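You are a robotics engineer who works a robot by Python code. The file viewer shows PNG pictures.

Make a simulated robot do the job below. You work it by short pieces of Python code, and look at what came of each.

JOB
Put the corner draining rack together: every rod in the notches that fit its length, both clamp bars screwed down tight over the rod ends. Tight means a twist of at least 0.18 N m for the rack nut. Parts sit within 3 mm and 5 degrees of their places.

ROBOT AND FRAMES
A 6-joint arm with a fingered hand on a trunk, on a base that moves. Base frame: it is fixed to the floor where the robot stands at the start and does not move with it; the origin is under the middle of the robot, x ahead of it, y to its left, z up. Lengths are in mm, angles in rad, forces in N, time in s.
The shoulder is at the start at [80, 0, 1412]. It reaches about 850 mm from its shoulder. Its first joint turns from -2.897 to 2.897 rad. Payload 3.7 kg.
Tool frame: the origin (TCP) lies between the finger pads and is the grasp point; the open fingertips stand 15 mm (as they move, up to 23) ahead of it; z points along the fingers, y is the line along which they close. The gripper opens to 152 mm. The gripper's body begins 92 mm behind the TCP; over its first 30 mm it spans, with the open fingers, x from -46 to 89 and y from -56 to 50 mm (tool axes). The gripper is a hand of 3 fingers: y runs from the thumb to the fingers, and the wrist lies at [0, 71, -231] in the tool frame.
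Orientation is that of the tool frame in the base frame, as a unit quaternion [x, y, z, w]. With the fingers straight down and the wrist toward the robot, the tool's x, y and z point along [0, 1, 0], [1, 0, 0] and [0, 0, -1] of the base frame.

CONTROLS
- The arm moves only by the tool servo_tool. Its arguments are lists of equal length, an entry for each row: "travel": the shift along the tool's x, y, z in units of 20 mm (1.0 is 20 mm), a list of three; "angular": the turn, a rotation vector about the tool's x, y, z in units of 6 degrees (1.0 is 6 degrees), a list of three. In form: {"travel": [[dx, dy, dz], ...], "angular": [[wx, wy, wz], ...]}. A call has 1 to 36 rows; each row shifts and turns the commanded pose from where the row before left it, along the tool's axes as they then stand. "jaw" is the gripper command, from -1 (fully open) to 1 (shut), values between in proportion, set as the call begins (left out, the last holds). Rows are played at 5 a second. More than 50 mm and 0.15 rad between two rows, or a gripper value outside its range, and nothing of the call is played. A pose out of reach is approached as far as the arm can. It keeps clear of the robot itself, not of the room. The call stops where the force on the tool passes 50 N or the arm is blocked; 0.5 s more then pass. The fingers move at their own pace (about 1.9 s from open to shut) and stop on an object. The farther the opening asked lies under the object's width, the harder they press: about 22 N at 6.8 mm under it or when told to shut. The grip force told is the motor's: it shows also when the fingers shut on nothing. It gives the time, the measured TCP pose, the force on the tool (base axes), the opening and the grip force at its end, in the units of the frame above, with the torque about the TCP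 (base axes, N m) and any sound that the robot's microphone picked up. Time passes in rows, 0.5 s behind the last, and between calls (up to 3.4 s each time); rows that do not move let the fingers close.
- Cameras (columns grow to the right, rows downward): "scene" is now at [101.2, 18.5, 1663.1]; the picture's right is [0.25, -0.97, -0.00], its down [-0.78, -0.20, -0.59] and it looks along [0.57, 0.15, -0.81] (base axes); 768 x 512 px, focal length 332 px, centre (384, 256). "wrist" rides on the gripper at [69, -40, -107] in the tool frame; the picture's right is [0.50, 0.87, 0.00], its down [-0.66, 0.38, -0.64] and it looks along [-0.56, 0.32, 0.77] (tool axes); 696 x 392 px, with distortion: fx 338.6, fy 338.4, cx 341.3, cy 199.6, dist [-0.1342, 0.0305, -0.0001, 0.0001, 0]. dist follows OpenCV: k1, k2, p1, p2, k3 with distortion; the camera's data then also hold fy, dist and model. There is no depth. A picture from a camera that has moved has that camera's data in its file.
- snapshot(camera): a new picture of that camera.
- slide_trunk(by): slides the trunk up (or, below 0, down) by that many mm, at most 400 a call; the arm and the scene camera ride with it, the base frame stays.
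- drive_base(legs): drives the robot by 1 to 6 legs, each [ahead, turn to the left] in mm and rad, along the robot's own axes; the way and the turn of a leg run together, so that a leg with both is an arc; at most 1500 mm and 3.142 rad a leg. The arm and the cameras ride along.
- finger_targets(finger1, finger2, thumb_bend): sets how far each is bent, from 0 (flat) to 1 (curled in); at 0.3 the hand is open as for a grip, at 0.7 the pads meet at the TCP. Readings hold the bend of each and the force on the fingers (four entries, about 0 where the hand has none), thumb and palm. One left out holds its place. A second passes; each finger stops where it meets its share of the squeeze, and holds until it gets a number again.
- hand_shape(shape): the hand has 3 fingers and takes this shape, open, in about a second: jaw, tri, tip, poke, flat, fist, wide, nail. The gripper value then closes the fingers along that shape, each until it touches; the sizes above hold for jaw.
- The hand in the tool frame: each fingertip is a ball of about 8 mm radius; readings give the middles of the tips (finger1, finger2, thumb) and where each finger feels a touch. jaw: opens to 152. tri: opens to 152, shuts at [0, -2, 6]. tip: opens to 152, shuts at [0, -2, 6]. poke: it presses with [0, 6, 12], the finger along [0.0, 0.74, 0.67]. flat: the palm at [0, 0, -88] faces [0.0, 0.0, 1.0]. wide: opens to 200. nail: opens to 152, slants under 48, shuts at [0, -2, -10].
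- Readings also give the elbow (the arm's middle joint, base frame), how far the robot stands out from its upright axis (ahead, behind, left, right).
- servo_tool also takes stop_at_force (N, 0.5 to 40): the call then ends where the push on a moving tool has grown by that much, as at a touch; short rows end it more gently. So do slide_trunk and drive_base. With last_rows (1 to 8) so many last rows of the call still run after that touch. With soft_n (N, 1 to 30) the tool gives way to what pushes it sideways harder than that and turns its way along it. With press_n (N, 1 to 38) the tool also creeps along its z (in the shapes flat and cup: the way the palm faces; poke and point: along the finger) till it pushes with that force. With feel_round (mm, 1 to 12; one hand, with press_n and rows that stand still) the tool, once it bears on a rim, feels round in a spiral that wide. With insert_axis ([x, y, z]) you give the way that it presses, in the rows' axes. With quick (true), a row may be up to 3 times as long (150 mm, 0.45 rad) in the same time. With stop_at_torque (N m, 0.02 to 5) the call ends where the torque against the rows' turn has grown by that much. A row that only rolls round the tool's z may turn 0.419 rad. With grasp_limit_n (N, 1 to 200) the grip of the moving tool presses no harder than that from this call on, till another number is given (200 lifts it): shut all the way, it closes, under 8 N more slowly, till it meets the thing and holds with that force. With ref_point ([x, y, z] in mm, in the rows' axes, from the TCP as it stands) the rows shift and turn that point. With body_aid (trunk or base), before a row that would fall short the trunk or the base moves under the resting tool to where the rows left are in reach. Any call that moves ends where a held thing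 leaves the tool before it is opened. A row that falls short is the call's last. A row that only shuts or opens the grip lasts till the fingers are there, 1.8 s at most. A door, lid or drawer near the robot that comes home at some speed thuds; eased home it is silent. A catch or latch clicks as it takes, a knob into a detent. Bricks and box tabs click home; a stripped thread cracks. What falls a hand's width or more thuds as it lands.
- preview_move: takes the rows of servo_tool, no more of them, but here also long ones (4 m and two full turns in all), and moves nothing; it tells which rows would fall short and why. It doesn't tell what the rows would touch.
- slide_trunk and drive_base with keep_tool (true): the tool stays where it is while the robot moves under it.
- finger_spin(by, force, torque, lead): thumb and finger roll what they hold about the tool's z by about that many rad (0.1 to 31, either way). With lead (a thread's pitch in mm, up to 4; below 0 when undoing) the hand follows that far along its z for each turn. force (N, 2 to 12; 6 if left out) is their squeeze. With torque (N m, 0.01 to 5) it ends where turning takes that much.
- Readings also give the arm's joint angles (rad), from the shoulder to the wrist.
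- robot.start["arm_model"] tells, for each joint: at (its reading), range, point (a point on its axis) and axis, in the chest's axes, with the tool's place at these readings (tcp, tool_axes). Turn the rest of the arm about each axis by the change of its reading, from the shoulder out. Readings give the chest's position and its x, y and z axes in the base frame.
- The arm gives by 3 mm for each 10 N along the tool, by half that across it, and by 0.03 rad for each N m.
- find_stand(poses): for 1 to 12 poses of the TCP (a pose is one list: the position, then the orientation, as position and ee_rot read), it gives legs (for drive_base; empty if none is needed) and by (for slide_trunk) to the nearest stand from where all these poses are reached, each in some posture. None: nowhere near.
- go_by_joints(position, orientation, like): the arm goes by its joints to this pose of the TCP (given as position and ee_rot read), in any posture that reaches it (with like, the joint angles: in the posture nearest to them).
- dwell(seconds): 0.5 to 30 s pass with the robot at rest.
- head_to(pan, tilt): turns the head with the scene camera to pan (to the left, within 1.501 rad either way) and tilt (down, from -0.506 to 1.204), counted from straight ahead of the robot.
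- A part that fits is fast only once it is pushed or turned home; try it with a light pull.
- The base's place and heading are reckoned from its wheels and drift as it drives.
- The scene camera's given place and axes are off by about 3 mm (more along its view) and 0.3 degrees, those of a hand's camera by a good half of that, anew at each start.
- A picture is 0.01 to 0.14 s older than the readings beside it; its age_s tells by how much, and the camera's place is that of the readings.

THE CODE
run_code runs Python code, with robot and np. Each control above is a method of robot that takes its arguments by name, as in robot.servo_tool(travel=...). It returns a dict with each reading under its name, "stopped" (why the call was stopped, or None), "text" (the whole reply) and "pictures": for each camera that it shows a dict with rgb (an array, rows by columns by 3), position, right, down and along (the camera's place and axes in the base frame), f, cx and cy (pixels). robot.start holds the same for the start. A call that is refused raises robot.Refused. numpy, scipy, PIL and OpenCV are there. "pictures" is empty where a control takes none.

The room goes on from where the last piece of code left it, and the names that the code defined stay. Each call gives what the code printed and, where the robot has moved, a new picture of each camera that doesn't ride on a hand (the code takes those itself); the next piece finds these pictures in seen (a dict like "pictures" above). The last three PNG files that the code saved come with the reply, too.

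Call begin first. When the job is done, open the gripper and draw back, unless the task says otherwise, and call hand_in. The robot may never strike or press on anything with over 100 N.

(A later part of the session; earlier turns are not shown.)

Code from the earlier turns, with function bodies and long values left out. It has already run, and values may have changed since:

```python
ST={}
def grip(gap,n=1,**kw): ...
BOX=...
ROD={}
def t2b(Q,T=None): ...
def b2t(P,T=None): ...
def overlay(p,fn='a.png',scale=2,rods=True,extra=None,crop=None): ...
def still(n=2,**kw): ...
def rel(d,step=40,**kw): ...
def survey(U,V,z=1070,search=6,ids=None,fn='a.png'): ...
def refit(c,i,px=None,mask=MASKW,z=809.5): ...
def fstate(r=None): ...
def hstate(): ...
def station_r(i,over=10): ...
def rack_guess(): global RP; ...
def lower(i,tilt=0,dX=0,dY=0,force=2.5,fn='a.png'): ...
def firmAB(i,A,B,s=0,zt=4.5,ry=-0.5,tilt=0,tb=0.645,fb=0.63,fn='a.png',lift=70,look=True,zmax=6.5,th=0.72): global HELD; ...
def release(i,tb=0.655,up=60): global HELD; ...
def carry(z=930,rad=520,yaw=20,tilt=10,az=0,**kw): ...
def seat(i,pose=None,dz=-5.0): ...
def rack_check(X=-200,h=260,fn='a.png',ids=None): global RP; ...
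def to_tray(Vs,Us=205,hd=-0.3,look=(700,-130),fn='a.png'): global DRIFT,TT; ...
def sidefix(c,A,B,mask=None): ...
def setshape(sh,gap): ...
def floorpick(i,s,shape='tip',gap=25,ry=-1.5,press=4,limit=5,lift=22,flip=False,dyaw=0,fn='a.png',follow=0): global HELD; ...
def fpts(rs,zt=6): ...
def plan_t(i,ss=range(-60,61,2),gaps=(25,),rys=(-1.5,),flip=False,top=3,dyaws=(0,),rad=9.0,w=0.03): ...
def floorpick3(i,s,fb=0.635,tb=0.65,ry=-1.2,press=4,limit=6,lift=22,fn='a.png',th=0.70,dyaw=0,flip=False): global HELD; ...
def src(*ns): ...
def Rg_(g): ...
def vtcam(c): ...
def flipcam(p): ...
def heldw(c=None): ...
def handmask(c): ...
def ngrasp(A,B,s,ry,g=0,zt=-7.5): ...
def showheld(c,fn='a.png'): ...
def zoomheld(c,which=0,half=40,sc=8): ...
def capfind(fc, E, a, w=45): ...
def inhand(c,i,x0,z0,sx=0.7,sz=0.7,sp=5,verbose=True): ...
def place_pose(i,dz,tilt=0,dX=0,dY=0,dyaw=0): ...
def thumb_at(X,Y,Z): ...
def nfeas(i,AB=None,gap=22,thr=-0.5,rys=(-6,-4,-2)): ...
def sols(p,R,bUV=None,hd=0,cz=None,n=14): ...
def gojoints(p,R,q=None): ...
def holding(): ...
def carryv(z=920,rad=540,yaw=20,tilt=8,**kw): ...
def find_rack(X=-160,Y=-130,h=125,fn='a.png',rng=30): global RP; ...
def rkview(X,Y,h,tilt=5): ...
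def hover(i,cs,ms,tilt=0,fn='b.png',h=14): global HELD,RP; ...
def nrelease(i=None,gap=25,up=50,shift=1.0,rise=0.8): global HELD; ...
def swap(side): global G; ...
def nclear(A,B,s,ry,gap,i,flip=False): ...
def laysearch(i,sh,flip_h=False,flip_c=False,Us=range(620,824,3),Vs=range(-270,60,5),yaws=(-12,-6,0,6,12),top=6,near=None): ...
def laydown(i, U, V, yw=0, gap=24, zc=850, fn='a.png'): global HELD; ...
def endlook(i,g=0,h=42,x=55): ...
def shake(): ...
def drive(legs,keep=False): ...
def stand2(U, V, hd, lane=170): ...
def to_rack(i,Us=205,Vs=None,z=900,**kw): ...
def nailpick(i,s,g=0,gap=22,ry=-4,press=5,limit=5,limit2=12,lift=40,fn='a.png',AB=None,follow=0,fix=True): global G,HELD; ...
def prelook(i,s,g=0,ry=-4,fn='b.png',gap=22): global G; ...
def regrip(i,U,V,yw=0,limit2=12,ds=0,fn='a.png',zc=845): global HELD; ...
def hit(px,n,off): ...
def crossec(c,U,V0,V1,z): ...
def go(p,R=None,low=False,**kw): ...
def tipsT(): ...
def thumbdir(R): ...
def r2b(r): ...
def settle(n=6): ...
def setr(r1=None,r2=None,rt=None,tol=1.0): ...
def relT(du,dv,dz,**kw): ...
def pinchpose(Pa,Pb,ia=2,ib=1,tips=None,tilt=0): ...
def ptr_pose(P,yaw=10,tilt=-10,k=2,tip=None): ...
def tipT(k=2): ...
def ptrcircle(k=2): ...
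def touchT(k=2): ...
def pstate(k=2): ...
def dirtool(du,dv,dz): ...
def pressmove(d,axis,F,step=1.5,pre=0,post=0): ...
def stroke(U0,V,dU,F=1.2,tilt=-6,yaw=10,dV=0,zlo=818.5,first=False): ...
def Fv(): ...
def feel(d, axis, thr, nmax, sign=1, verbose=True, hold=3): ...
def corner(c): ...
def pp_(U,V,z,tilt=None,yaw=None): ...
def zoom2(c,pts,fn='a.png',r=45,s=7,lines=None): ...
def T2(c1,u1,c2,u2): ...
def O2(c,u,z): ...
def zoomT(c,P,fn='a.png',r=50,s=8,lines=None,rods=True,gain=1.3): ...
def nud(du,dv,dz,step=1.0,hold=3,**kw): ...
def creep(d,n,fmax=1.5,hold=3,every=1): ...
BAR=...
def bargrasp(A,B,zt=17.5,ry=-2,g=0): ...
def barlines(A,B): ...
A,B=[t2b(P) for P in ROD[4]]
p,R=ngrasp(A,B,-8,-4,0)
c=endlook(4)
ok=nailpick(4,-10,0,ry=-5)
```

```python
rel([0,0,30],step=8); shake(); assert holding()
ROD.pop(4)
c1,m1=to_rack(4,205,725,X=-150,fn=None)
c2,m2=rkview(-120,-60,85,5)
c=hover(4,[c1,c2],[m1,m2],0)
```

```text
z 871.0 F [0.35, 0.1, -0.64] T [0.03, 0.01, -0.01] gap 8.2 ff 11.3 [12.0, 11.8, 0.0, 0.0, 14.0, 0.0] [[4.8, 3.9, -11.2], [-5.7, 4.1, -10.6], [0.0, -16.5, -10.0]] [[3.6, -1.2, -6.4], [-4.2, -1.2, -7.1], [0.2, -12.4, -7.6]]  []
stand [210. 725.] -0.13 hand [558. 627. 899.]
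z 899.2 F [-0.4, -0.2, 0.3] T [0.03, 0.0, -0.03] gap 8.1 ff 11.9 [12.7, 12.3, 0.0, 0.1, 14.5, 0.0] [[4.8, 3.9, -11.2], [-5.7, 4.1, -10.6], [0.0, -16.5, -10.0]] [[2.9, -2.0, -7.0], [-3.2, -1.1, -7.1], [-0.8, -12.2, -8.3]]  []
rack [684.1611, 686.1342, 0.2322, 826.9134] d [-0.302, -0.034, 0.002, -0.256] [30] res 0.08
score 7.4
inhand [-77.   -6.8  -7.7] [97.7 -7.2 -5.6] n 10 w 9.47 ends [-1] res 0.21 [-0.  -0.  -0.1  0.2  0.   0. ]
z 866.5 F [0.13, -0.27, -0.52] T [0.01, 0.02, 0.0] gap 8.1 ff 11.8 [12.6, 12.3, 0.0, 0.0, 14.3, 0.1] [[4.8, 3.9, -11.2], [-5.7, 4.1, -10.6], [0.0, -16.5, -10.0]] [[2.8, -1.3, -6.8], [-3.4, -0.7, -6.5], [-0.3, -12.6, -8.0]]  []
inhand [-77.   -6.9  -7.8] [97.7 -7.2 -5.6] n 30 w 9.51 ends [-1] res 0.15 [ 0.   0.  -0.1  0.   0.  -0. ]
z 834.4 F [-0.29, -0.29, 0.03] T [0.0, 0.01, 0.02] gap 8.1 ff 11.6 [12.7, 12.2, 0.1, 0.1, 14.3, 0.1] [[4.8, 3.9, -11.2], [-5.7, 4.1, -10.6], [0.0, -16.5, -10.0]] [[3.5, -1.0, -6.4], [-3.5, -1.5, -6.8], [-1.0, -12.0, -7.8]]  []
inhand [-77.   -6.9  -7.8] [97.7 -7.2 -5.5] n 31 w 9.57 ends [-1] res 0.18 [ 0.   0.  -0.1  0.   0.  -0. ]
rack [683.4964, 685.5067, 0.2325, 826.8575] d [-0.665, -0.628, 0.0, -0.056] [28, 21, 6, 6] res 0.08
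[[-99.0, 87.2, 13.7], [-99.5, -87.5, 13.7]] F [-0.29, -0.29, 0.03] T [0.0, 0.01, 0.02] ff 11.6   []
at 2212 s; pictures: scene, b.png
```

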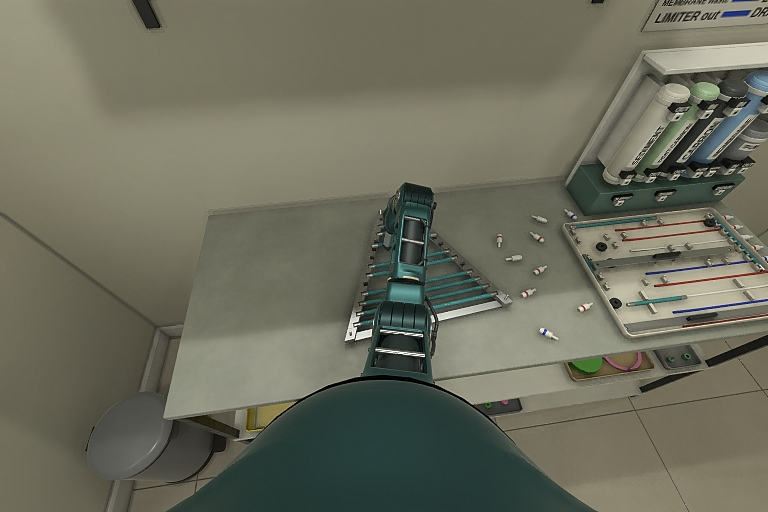

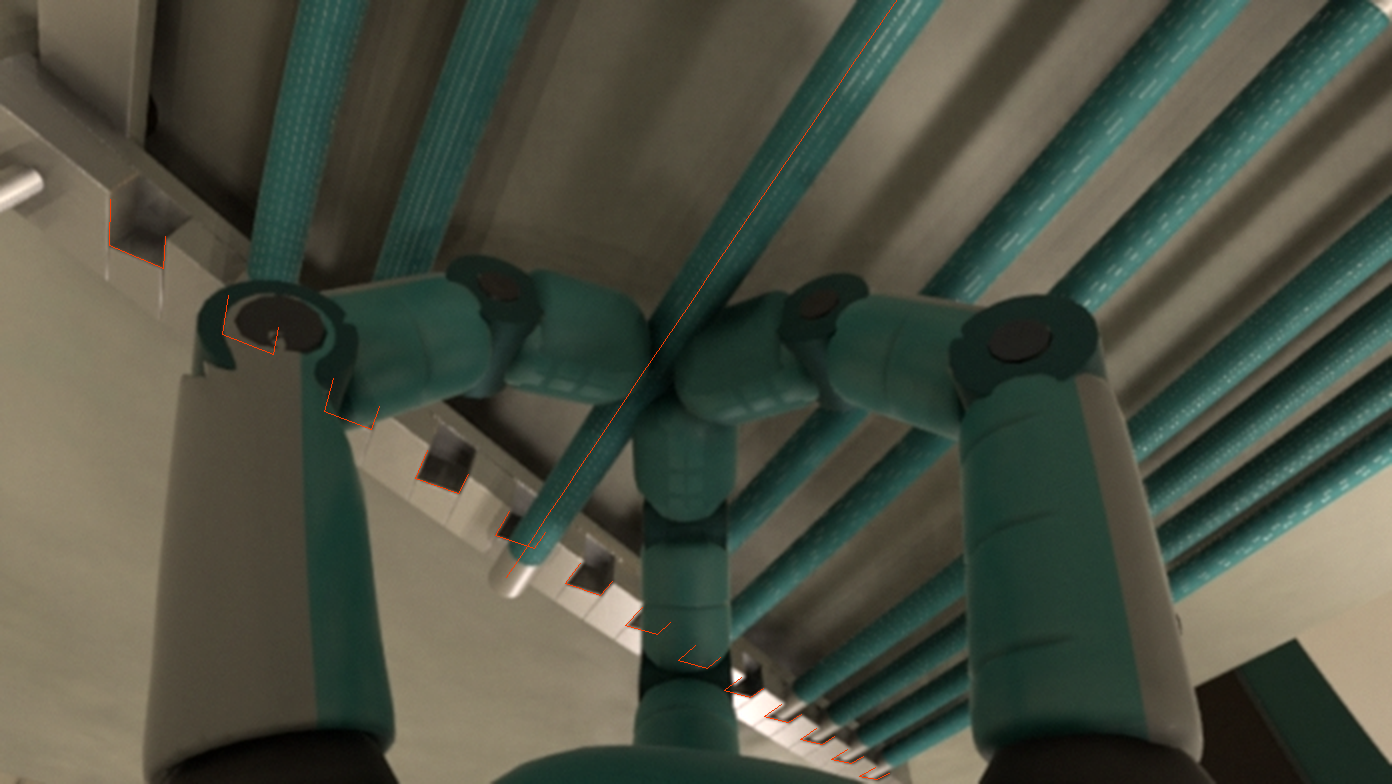

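```python
z=lower(4,0,force=1.8); print(z); fstate()
```

```text
[[-98.9, 87.0, -4.2], [-99.8, -87.7, -3.8]] F [-0.19, -0.2, 0.44] T [0.01, 0.01, 0.0] ff 10.8   []
-4.0562693270576915
z 816.6 F [-0.19, -0.2, 0.44] T [0.01, 0.01, 0.0] gap 8.1 ff 10.8 [12.7, 12.4, 0.1, 0.0, 14.3, 0.1] [[4.8, 3.9, -11.2], [-5.7, 4.1, -10.6], [0.0, -16.5, -10.0]] [[3.1, -1.0, -6.4], [-2.4, -0.5, -6.9], [0.3, -11.8, -8.1]]  []
at 2218 s; pictures: scene, a.png
```

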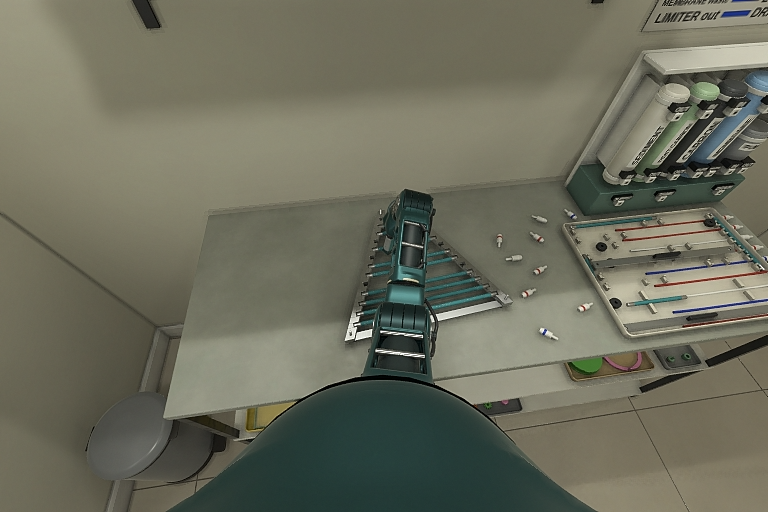

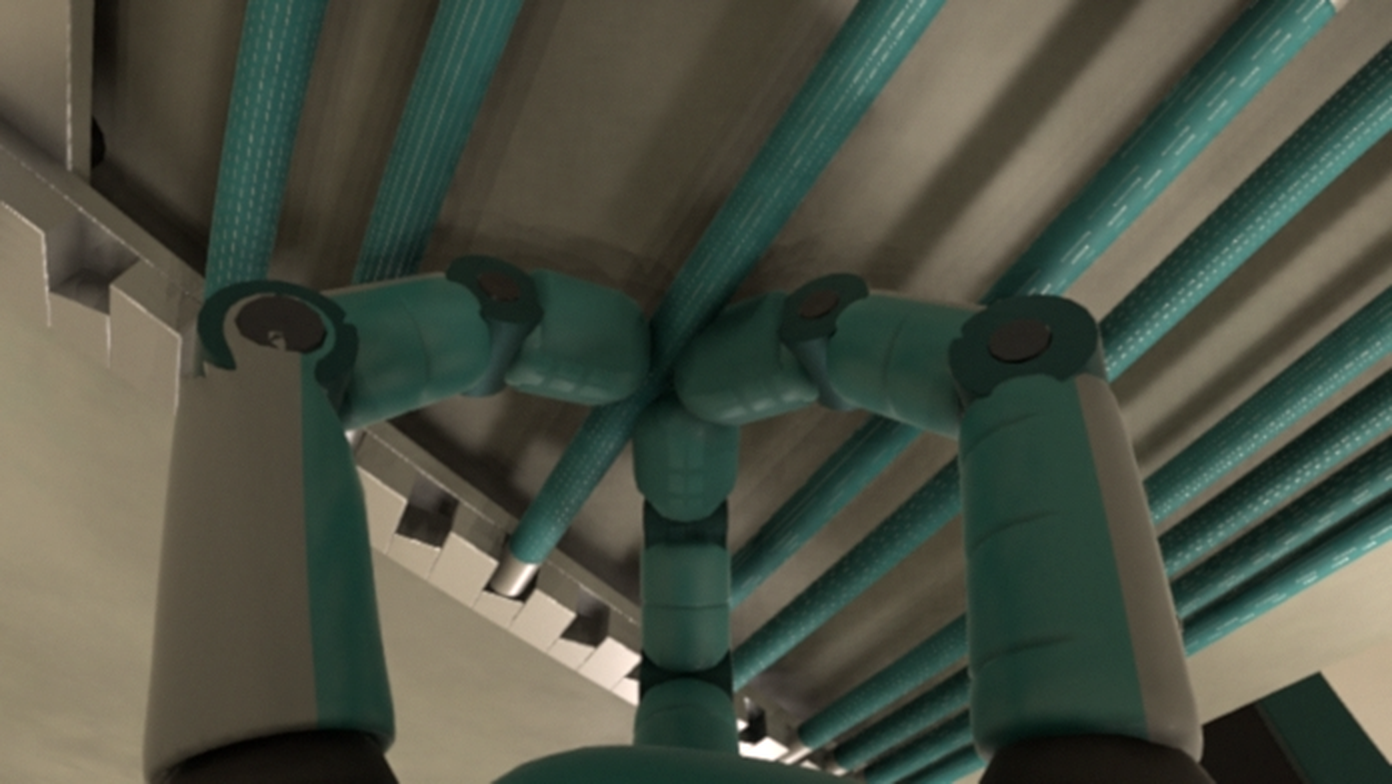

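```python
ok=nrelease(4,gap=22,up=70,rise=0.8,shift=1.2); print(ok); assert ok
rel([0,0,110]); ca=rack_check(-150,245,ids=[1,2,4,6],fn='b.png')
c=to_tray(110,Us=180,look=(650,-30)); refit(c,3)
```

```text
z 818.2 F [0.24, -0.01, -0.2] T [-0.02, -0.01, -0.03] gap 21.7 ff 0.0 [0.0, 0.0, 0.0, 0.1, 0.0, 0.0] [[16.5, 10.3, -10.1], [-17.3, 9.6, -8.6], [-0.5, -19.3, -10.3]] None  []
True
rack [684.692, 685.3652, 0.2333, 827.0485] d [1.196, -0.141, 0.001, 0.191] [36] res 0.07
1 want X -25.0 [-25.6  55.2  -5. ] [-25.3 -54.   -5. ] 1 1 L 109.3 w 10.26
2 want X -49.9 [-49.9  65.4  -5. ] [-50.2 -66.   -5. ] 1 1 L 131.4 w 10.57
4 want X -99.9 [-100.2   88.7   -5. ] [-100.6  -86.6   -5. ] 1 1 L 175.3 w 10.36
6 want X -149.8 [-150.6  109.8   -5. ] [-150.6 -109.4   -5. ] 1 1 L 219.2 w 10.53
stand [183. 102.] -0.302
tray 7 / 14 [-1.962756e+02 -2.062050e+01  9.600000e-03 -2.167000e-01] res px 0.11
tray 7 / 7 [-1.96274e+02 -2.06147e+01  9.60000e-03 -2.10100e-01] res px 0.12
base [177. 108.]
rod 3 [610.2  70.8 809.5] [609.5 -82.  809.5] moved [0.2 0.2 0. ] [0.2 0.2 0. ] L 152.8 38 1 1 9.2
at 2246 s; pictures: scene, b.png, a.png
```

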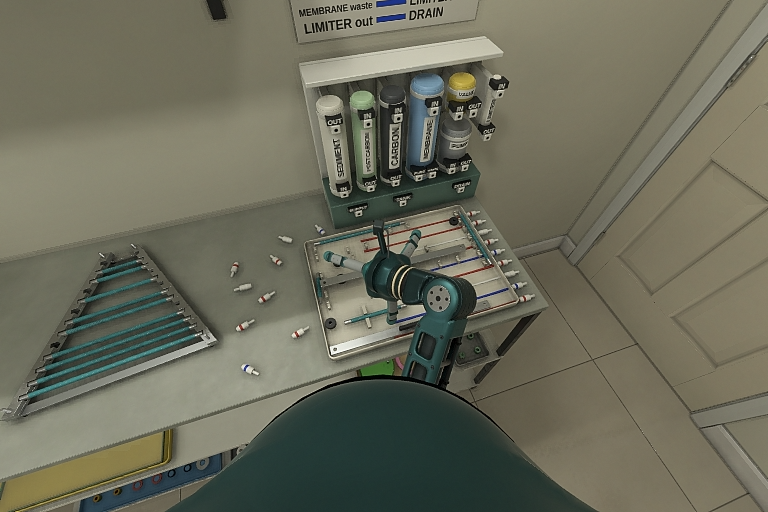

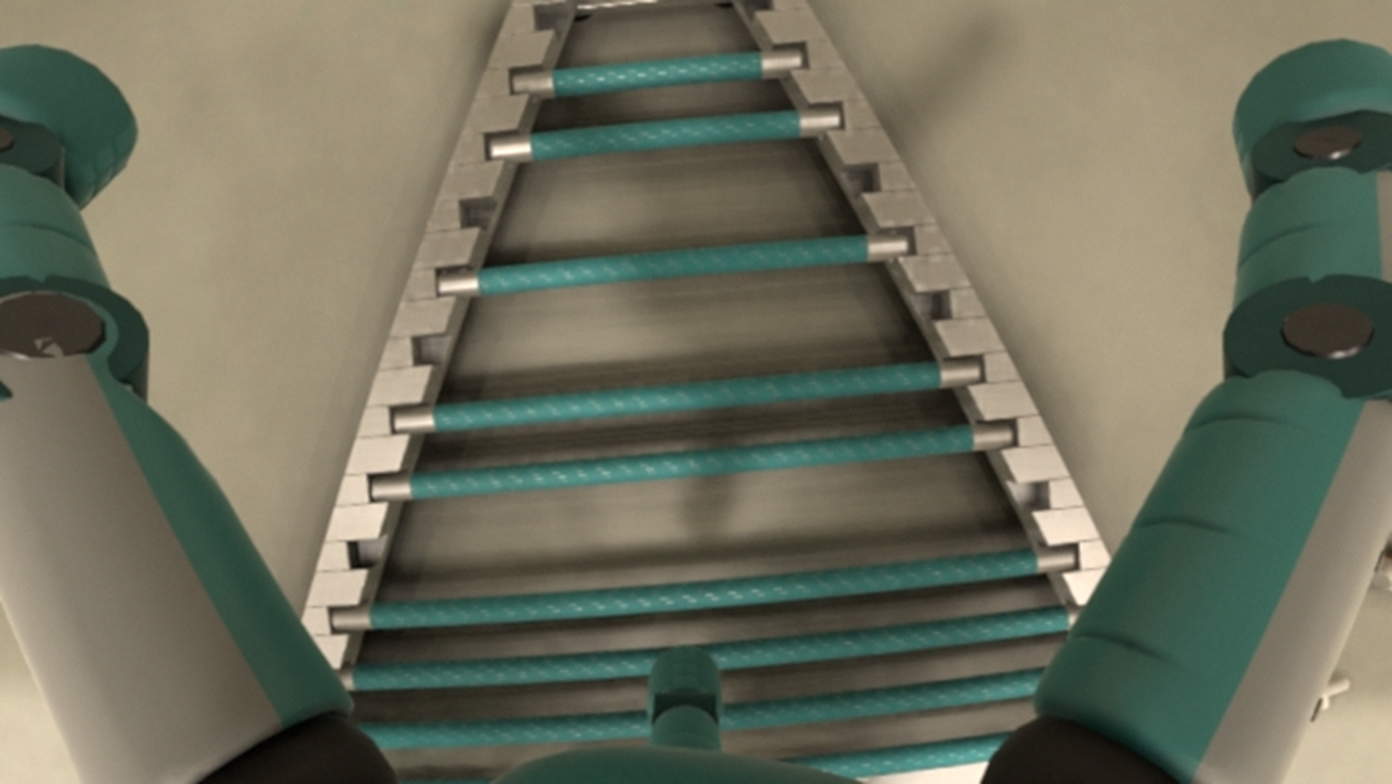

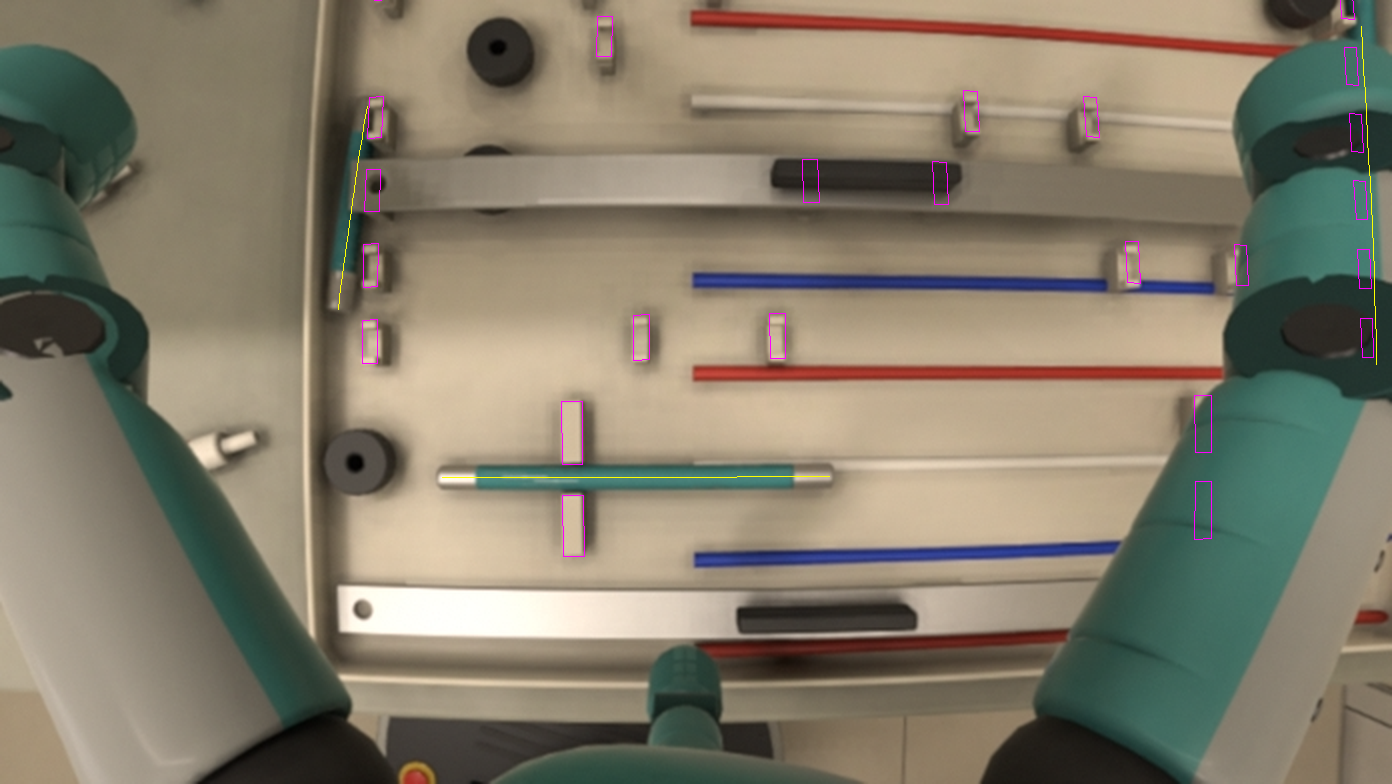

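```python
prelook(3,33,0,ry=-5.5,fn=None)
ok=nailpick(3,33,0,ry=-5.5); print(ok)
if ok:
    print(laydown(3,615,-140,0,fn='b.png')); nfeas(3)
```

```text
close fix 1 [0. 0. 0. 0.]
side fix [-1.96  0.13] 19
z 802.6 F [-0.31, -0.03, 3.76] T [0.0, 0.03, -0.01] gap 22.7 ff 0.1 [1.6, 1.7, 0.0, 0.0, 1.5, 0.0] [[16.4, 9.1, -9.6], [-17.1, 9.6, -10.4], [-0.3, -19.2, -9.6]] [[15.2, 9.4, -1.9], [-17.5, 9.7, -1.6], [-0.1, -18.3, -1.4]]  []
z 802.8 F [-0.93, 0.06, 5.32] T [0.04, 0.01, 0.0] gap 8.3 ff 4.7 [6.6, 7.0, 0.1, 0.1, 6.4, 0.0] [[7.4, 4.2, -9.7], [-7.5, 4.1, -9.9], [-0.3, -16.8, -9.5]] [[4.2, 2.0, -5.7], [-4.1, 1.8, -5.8], [0.0, -12.2, -8.1]]  []
z 802.6 F [-0.24, 0.21, 3.63] T [-0.03, -0.02, 0.01] gap 9.2 ff 4.6 [7.2, 7.7, 0.0, 0.0, 7.3, 0.0] [[7.4, 4.2, -9.7], [-7.5, 4.1, -9.9], [-0.3, -16.8, -9.5]] [[4.1, 1.7, -6.0], [-3.9, 1.9, -6.0], [0.7, -12.4, -6.6]]  []
z 840.4 F [0.11, 0.0, -0.3] T [0.02, 0.0, 0.0] gap 8.7 ff 4.6 [5.4, 6.4, 0.0, 0.0, 4.9, 0.0] [[7.4, 4.2, -9.7], [-7.5, 4.1, -9.9], [-0.3, -16.8, -9.5]] [[2.7, 1.7, -5.4], [-2.5, 0.6, -5.0], [0.1, -11.2, -8.4]]  []
inhand [-109.6   -7.1   -4.4] [43.2 -6.3 -7.7] n 26 w 9.11 ends [-1, 1] res 0.28 [-0.1  0.2  0.2  0.  -0.1 -0.  -0. ]
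True
z 803.1 F [-0.6, 0.1, 0.4] T [-0.01, -0.02, 0.0] gap 8.8 ff 5.0 [5.9, 6.8, 0.1, 0.0, 5.2, 0.0] [[7.4, 4.2, -9.7], [-7.5, 4.1, -9.9], [-0.3, -16.8, -9.5]] [[4.5, 1.5, -5.4], [-3.3, 1.6, -6.0], [-0.2, -11.8, -9.0]] stopped in row 12: the force on the tool changed by as much as was asked; the commanded pose now lies on the row's line, as far along as the tool got ["stopped in row 12: the force on the tool changed by as much as was asked; the commanded pose now lies on the row's line, as far along as the tool got"]
z 804.8 F [0.06, 0.28, -0.04] T [0.03, -0.01, -0.04] gap 23.4 ff 0.0 [0.0, 0.1, 0.0, 0.1, 0.1, 0.1] [[18.2, 9.1, -9.8], [-18.0, 10.4, -9.8], [0.5, -20.8, -9.9]] None  []
rod 3 [614.1 -63.5 809.5] [ 613.5 -216.3  809.5] moved [-0.9  0.1  0. ] [-1.5  0.1  0. ] L 152.8 13 0 1 9.4
True
3 norm [(-60, 9.1, -6), (-56, 13.0, -6), (-52, 16.9, -4), (-48, 20.6, -2), (-44, 20.5, -2), (-40, 20.5, -2), (-36, 20.5, -2), (-32, 20.5, -2), (-28, 20.5, -2), (-24, 20.4, -2), (-20, 20.4, -2), (-16, 20.4, -2), (-12, 20.4, -2), (-8, 20.4, -2), (-4, 20.4, -2), (0, 20.3, -2), (4, 20.3, -2), (8, 20.3, -2), (12, 20.3, -2), (16, 20.3, -2), (20, 20.3, -2), (24, 20.8, -2), (28, 21.8, -2), (32, 19.7, -2), (36, 16.5, -2), (40, 13.5, -2), (44, 10.1, -6), (48, 6.8, -2), (52, 3.9, -2), (56, 0.6, -2)]
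3 flip [(56, 0.4, -2), (52, 4.0, -6), (48, 6.8, -6), (44, 10.0, -6), (40, 11.2, -6), (36, 11.2, -6), (32, 11.2, -6), (28, 11.2, -6), (24, 11.2, -6), (20, 11.2, -6), (16, 11.3, -6), (12, 11.3, -6), (8, 11.3, -6), (4, 11.3, -6), (0, 11.3, -6), (-4, 11.3, -6), (-8, 11.3, -6), (-12, 11.3, -6), (-16, 9.1, -6), (-20, 6.2, -6), (-24, 4.0, -6), (-28, 2.9, -6), (-32, 2.8, -6), (-36, 2.8, -6), (-40, 2.9, -6), (-44, 2.9, -6), (-48, 2.9, -6), (-52, 2.9, -6), (-56, 2.9, -6), (-60, 2.9, -6)]
at 2280 s; pictures: scene, a.png, b.png
```

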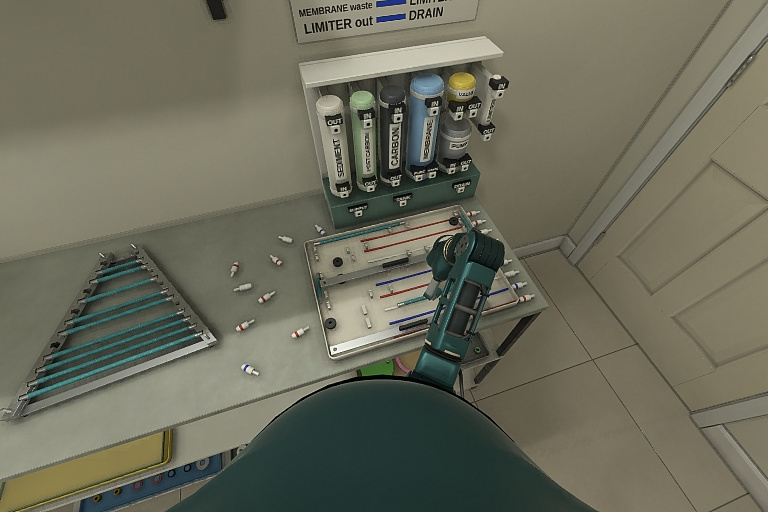

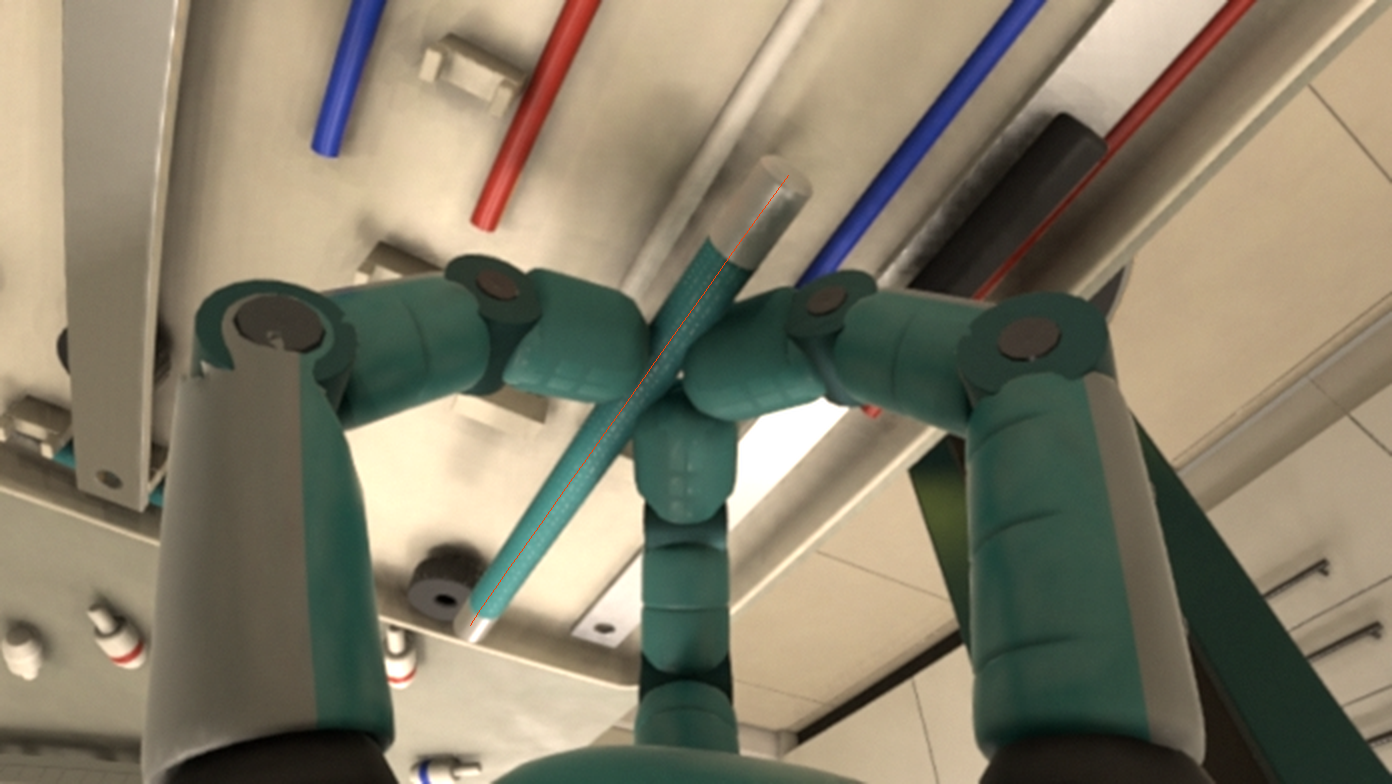

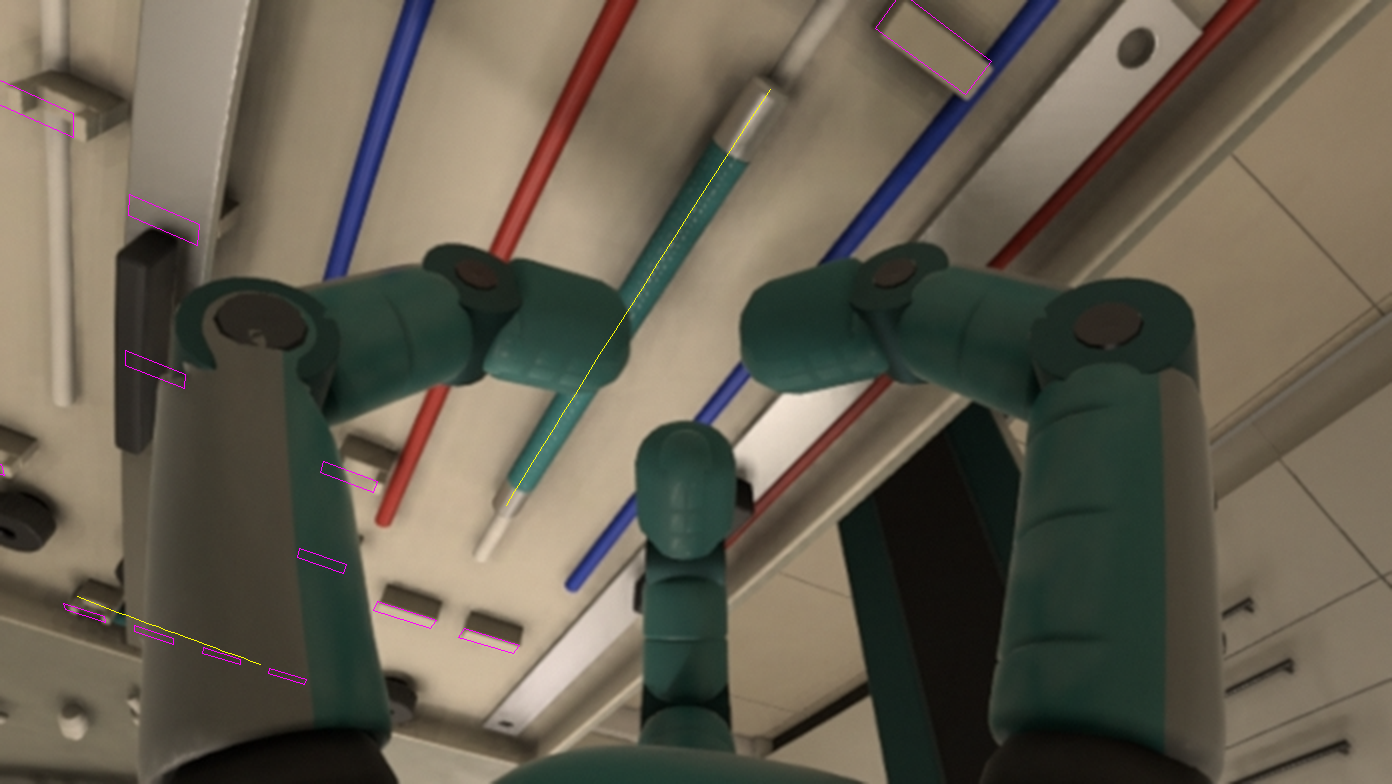

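```python
ok=nailpick(3,0,0,ry=-4); print(ok)
```

```text
side fix [-0.39 -0.16] 21
z 802.4 F [-0.46, 0.11, 4.04] T [0.05, -0.05, -0.02] gap 22.6 ff 0.2 [0.3, 1.1, 0.1, 0.1, 2.7, 0.0] [[16.8, 10.5, -10.1], [-16.9, 10.5, -10.9], [0.1, -19.0, -9.9]] [None, [-16.6, 10.2, -2.7], [-0.1, -17.3, -2.9]]  []
z 803.1 F [-0.83, 0.11, 5.42] T [0.01, 0.01, -0.01] gap 8.5 ff 5.0 [6.9, 7.0, 0.0, 0.0, 6.9, 0.0] [[7.6, 4.2, -10.1], [-6.5, 3.8, -9.4], [0.2, -16.6, -9.5]] [[4.5, 2.3, -6.3], [-3.9, 1.2, -4.9], [0.5, -11.8, -6.6]]  []
z 803.0 F [-0.58, 0.01, 4.17] T [0.02, -0.06, -0.03] gap 8.6 ff 4.5 [6.9, 7.1, 0.1, 0.0, 6.8, 0.1] [[7.6, 4.2, -10.1], [-6.5, 3.8, -9.4], [0.2, -16.6, -9.5]] [[4.8, 3.0, -5.9], [-4.5, 1.2, -6.3], [0.0, -11.8, -7.4]]  []
z 840.3 F [0.08, 0.07, -0.51] T [0.01, 0.01, 0.02] gap 8.4 ff 4.9 [5.4, 6.4, 0.1, 0.0, 5.1, 0.1] [[7.6, 4.2, -10.1], [-6.5, 3.8, -9.4], [0.2, -16.6, -9.5]] [[3.1, 2.2, -4.9], [-2.5, 0.5, -4.6], [-0.3, -11.8, -8.3]]  []
inhand [-76.3  -7.1  -6. ] [76.6 -6.3 -7.4] n 26 w 9.08 ends [-1, 1] res 0.09 [-0.1  0.7  0.1  0.1 -0.1 -0.  -0.1]
True
at 2295 s; pictures: scene, a.png
```

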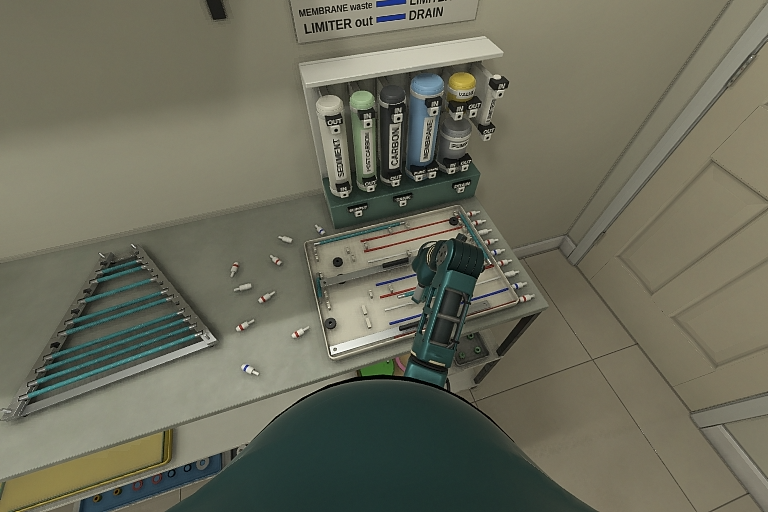

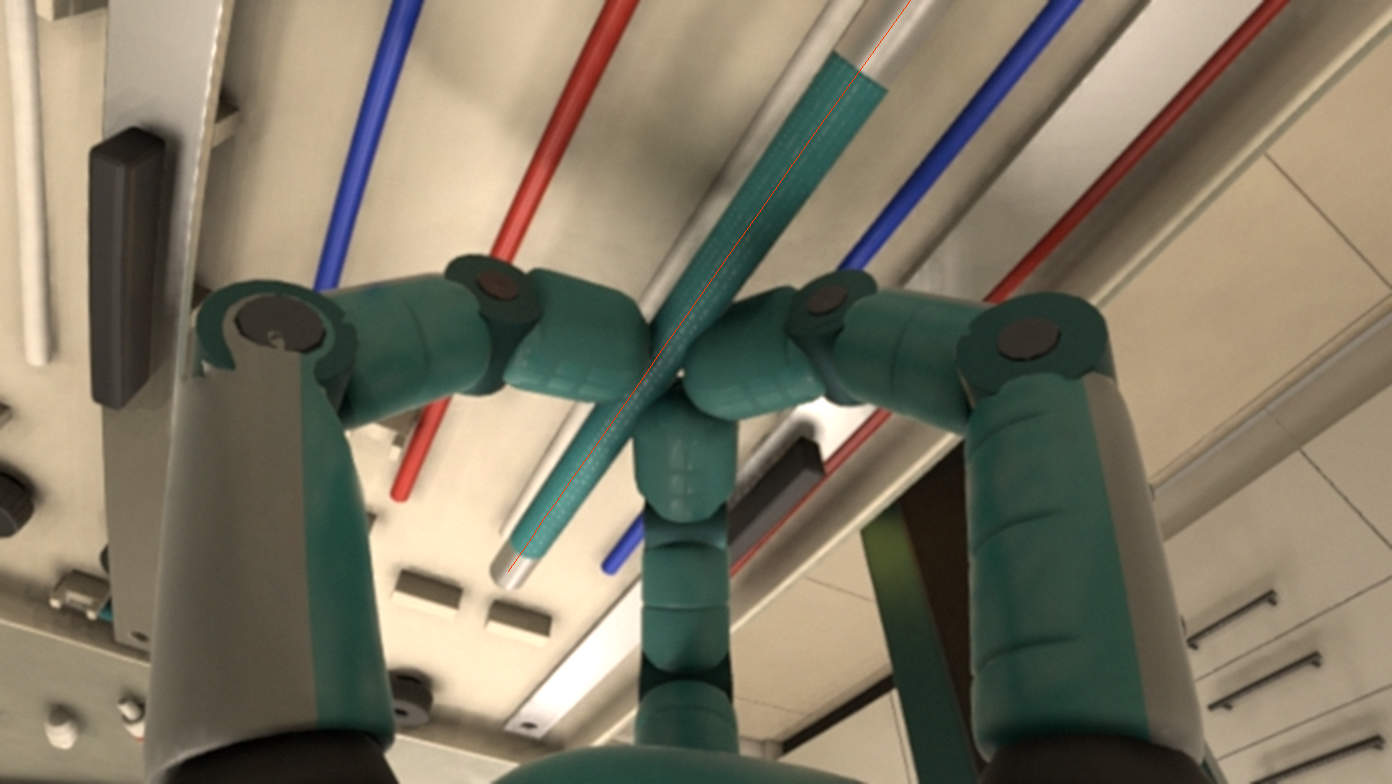

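```python
regrip(3,615,-140,0,limit2=12,fn=None)
if ST['r']['finger_force']<9: regrip(3,615,-140,0,limit2=14,fn=None)
shake()
```

```text
z 802.7 F [-0.26, 0.28, 4.2] T [0.05, 0.02, 0.01] gap 22.6 ff 0.0 [1.0, 1.8, 0.1, 0.0, 1.9, 0.0] [[17.2, 10.1, -9.7], [-15.9, 9.2, -10.1], [0.4, -19.2, -10.1]] [[17.0, 10.1, -2.1], [-16.1, 10.3, -2.2], [1.1, -18.2, -1.8]]  []
z 802.5 F [-0.91, -0.2, 5.05] T [0.04, -0.05, 0.03] gap 9.6 ff 4.3 [6.4, 6.5, 0.0, 0.1, 6.1, 0.0] [[8.4, 3.9, -10.5], [-7.0, 3.0, -10.4], [-0.9, -17.1, -10.2]] [[4.1, 2.0, -5.9], [-3.9, 0.7, -5.6], [0.0, -11.5, -7.8]]  []
z 801.4 F [-0.32, -0.01, 3.41] T [0.02, -0.04, 0.01] gap 8.8 ff 10.0 [11.2, 12.3, 0.0, 0.1, 12.6, 0.0] [[7.3, 4.4, -11.0], [-6.2, 4.2, -11.1], [-0.9, -17.1, -10.2]] [[4.6, -0.2, -8.1], [-3.5, 0.0, -7.4], [-0.1, -11.1, -8.0]]  []
z 840.3 F [0.13, 0.14, 0.01] T [-0.02, 0.0, 0.0] gap 8.2 ff 10.0 [10.6, 12.2, 0.1, 0.1, 11.6, 0.0] [[7.3, 4.4, -11.0], [-6.2, 4.2, -11.1], [-0.9, -17.1, -10.2]] [[3.4, 0.2, -8.4], [-2.4, -1.0, -6.3], [-0.2, -11.5, -7.7]]  []
inhand [-76.7  -6.8  -7.4] [76.2 -6.6 -6.4] n 27 w 9.22 ends [-1, 1] res 0.14 [ 0.1 -0.6 -0.1  0.1 -0.   0.   0.1]
Traceback (most recent call last):
  File "code135", line 16, in regrip
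    showheld(c,fn)
    ~~~~~~~~^^^^^^
  File "code98", line 21, in showheld
    h=heldw(c); ovl(c,[[h[0]+(h[1]-h[0])*t for t in np.linspace(0,1,20)]],fn)
                ~~~^^^^^^^^^^^^^^^^^^^^^^^^^^^^^^^^^^^^^^^^^^^^^^^^^^^^^^^^^^
  File "code55", line 3, in ovl
    cc=dict(c); cc['rgb']=np.clip(c['rgb']*gain,0,255).astype(np.uint8); overlay(cc,fn,scale,rods=False,extra=lines,crop=crop)
                                                                         ~~~~~~~^^^^^^^^^^^^^^^^^^^^^^^^^^^^^^^^^^^^^^^^^^^^^^
  File "code29", line 19, in overlay
    I.save(fn)
    ~~~~~~^^^^
ValueError: unknown file extension:
at 2310 s; pictures: scene
```

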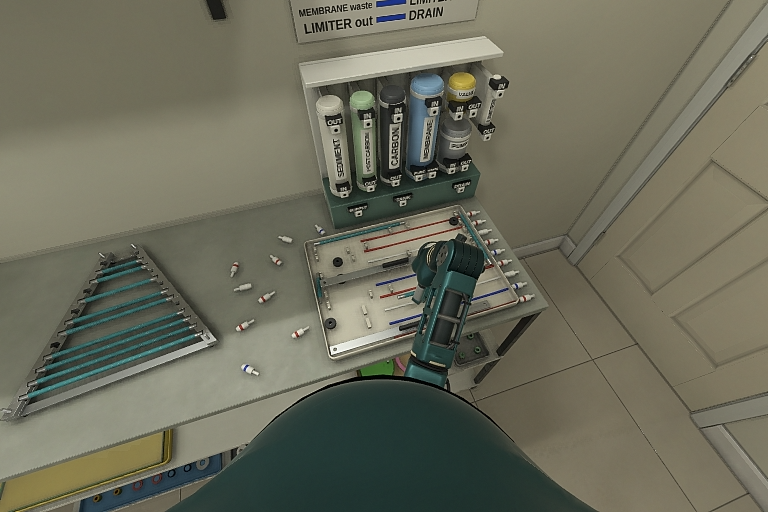

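```python
rel([0,0,30],step=8); shake(); assert holding()
ROD.pop(3)
c1,m1=to_rack(3,208,730,X=-140,fn=None)
c2,m2=rkview(-100,-50,85,5)
c=hover(3,[c1,c2],[m1,m2],3)
```

```text
z 869.8 F [-0.17, 0.06, -0.66] T [0.0, 0.0, -0.03] gap 8.1 ff 10.0 [10.7, 12.2, 0.0, 0.1, 11.7, 0.0] [[5.8, 4.1, -10.2], [-6.2, 4.2, -11.1], [-0.9, -17.1, -10.2]] [[3.0, -0.3, -7.4], [-3.1, -1.0, -8.0], [-0.3, -12.0, -8.2]]  []
stand [211. 729.] -0.135 hand [547. 644. 895.]
z 895.4 F [0.9, -0.4, -1.5] T [0.01, 0.11, -0.01] gap 7.9 ff 9.9 [0.1, 12.4, 0.0, 0.0, 11.8, 0.0] [[4.7, 3.8, -10.3], [-6.2, 4.2, -11.1], [-0.9, -17.1, -10.2]] [None, [-3.2, -1.3, -6.2], [0.2, -11.7, -8.2]]  []
rack [668.1585, 686.2002, 0.2333, 826.8971] d [0.078, -0.314, -0.003, -0.272] [27] res 0.08
score 6.7
inhand [-76.6  -7.1  -7.6] [76.2 -6.7 -6.1] n 13 w 9.44 ends [-1, 1] res 0.11 [ 0.1 -0.5 -0.1  0.1 -0.   0.   0.1]
z 865.4 F [-0.14, -0.32, 0.05] T [-0.04, 0.01, 0.02] gap 7.9 ff 9.7 [0.0, 12.2, 0.0, 0.1, 11.9, 0.0] [[4.7, 3.8, -10.3], [-6.2, 4.2, -11.1], [-0.9, -17.1, -10.2]] [None, [-3.5, 0.0, -7.0], [1.1, -12.1, -8.6]]  []
inhand [-76.6  -7.1  -7.7] [76.3 -7.2 -6.1] n 11 w 9.27 ends [-1, 1] res 0.17 [ 0.1 -0.5 -0.1  0.1  0.   0.   0.1]
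z 834.4 F [-0.1, 0.07, -0.24] T [0.0, -0.01, -0.02] gap 8.0 ff 10.5 [0.0, 12.3, 0.0, 0.0, 11.9, 0.1] [[4.7, 3.8, -10.3], [-6.2, 4.2, -11.1], [-1.0, -17.0, -11.1]] [None, [-2.6, -1.2, -7.6], [-0.2, -12.1, -7.6]]  []
inhand [-76.6  -7.2  -7.6] [76.2 -6.8 -6.2] n 27 w 9.72 ends [-1, 1] res 0.21 [ 0.1 -0.5 -0.1 -0.  -0.1  0.   0.1]
rack [668.4074, 685.4164, 0.2324, 826.4922] d [0.249, -0.784, -0.001, -0.405] [25, 18, 9, 2] res 0.1
[[-73.5, 77.5, 14.8], [-73.8, -75.4, 15.1]] F [-0.1, 0.07, -0.24] T [0.0, -0.01, -0.02] ff 10.5   []
at 2360 s; pictures: scene, b.png
```

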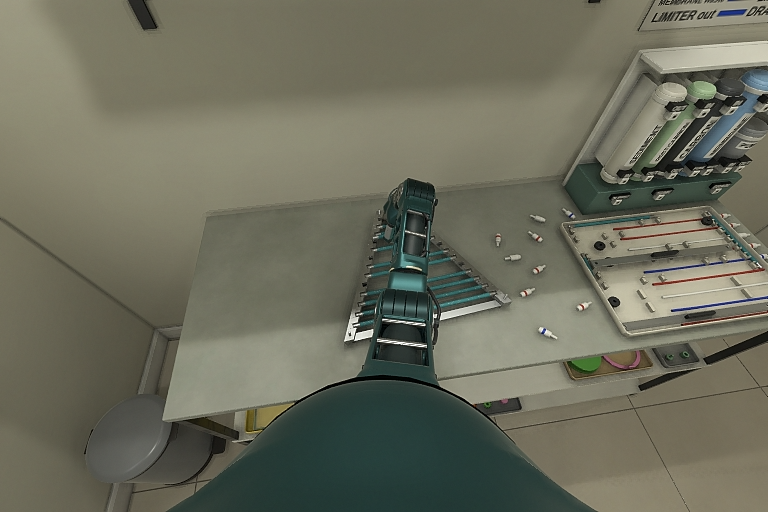

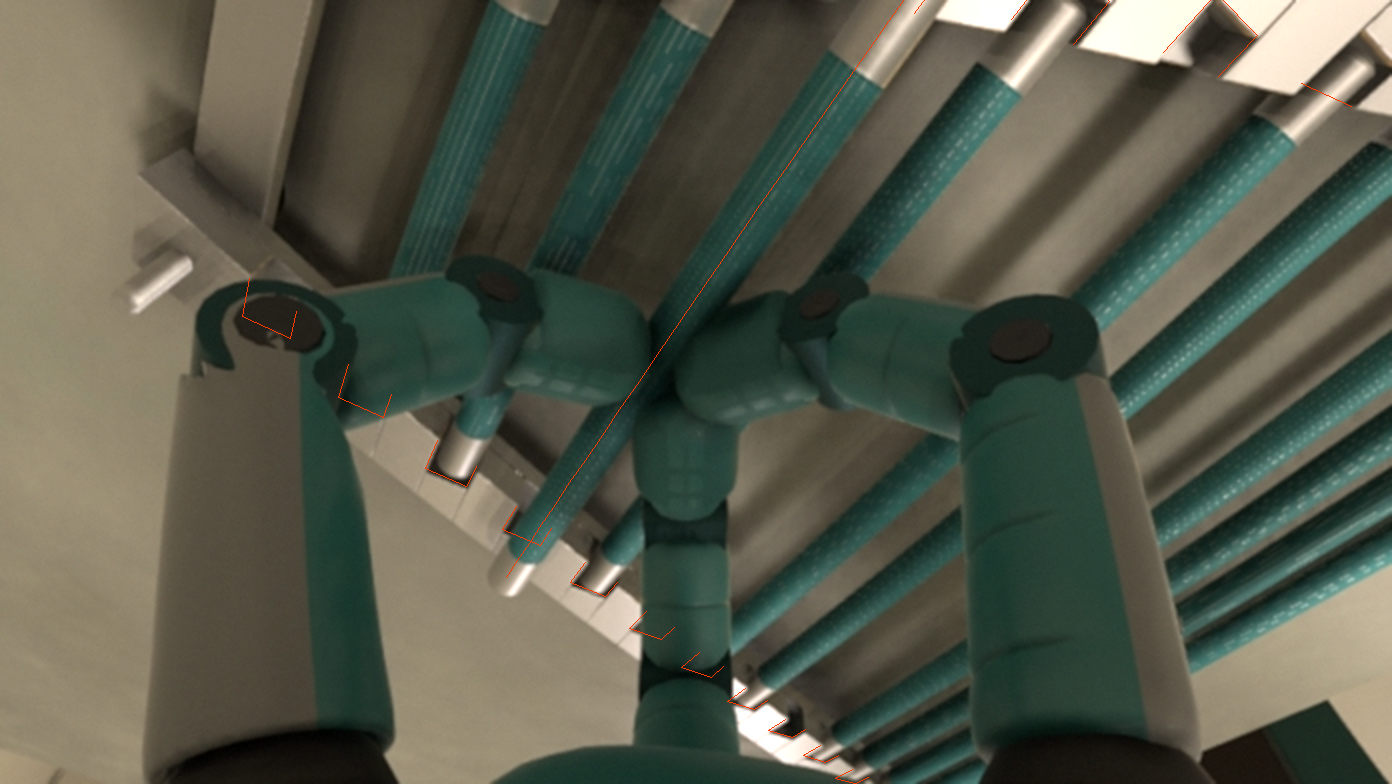

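```python
z=lower(3,3,force=1.8); print(z); fstate()
```

```text
[[-75.2, 75.3, 4.1], [-75.2, -77.6, 4.3]] F [-0.25, 0.33, 0.53] T [0.01, 0.07, -0.01] ff 4.8   []
4.279689253263257
z 823.7 F [-0.25, 0.33, 0.53] T [0.01, 0.07, -0.01] gap 7.2 ff 4.8 [0.0, 9.2, 0.1, 0.0, 7.1, 0.0] [[7.2, 3.9, -10.5], [-6.9, 4.9, -10.0], [-0.6, -16.6, -10.4]] [None, [-3.1, -0.8, -5.3], [0.5, -11.4, -7.5]]  []
at 2364 s; pictures: scene, a.png
```

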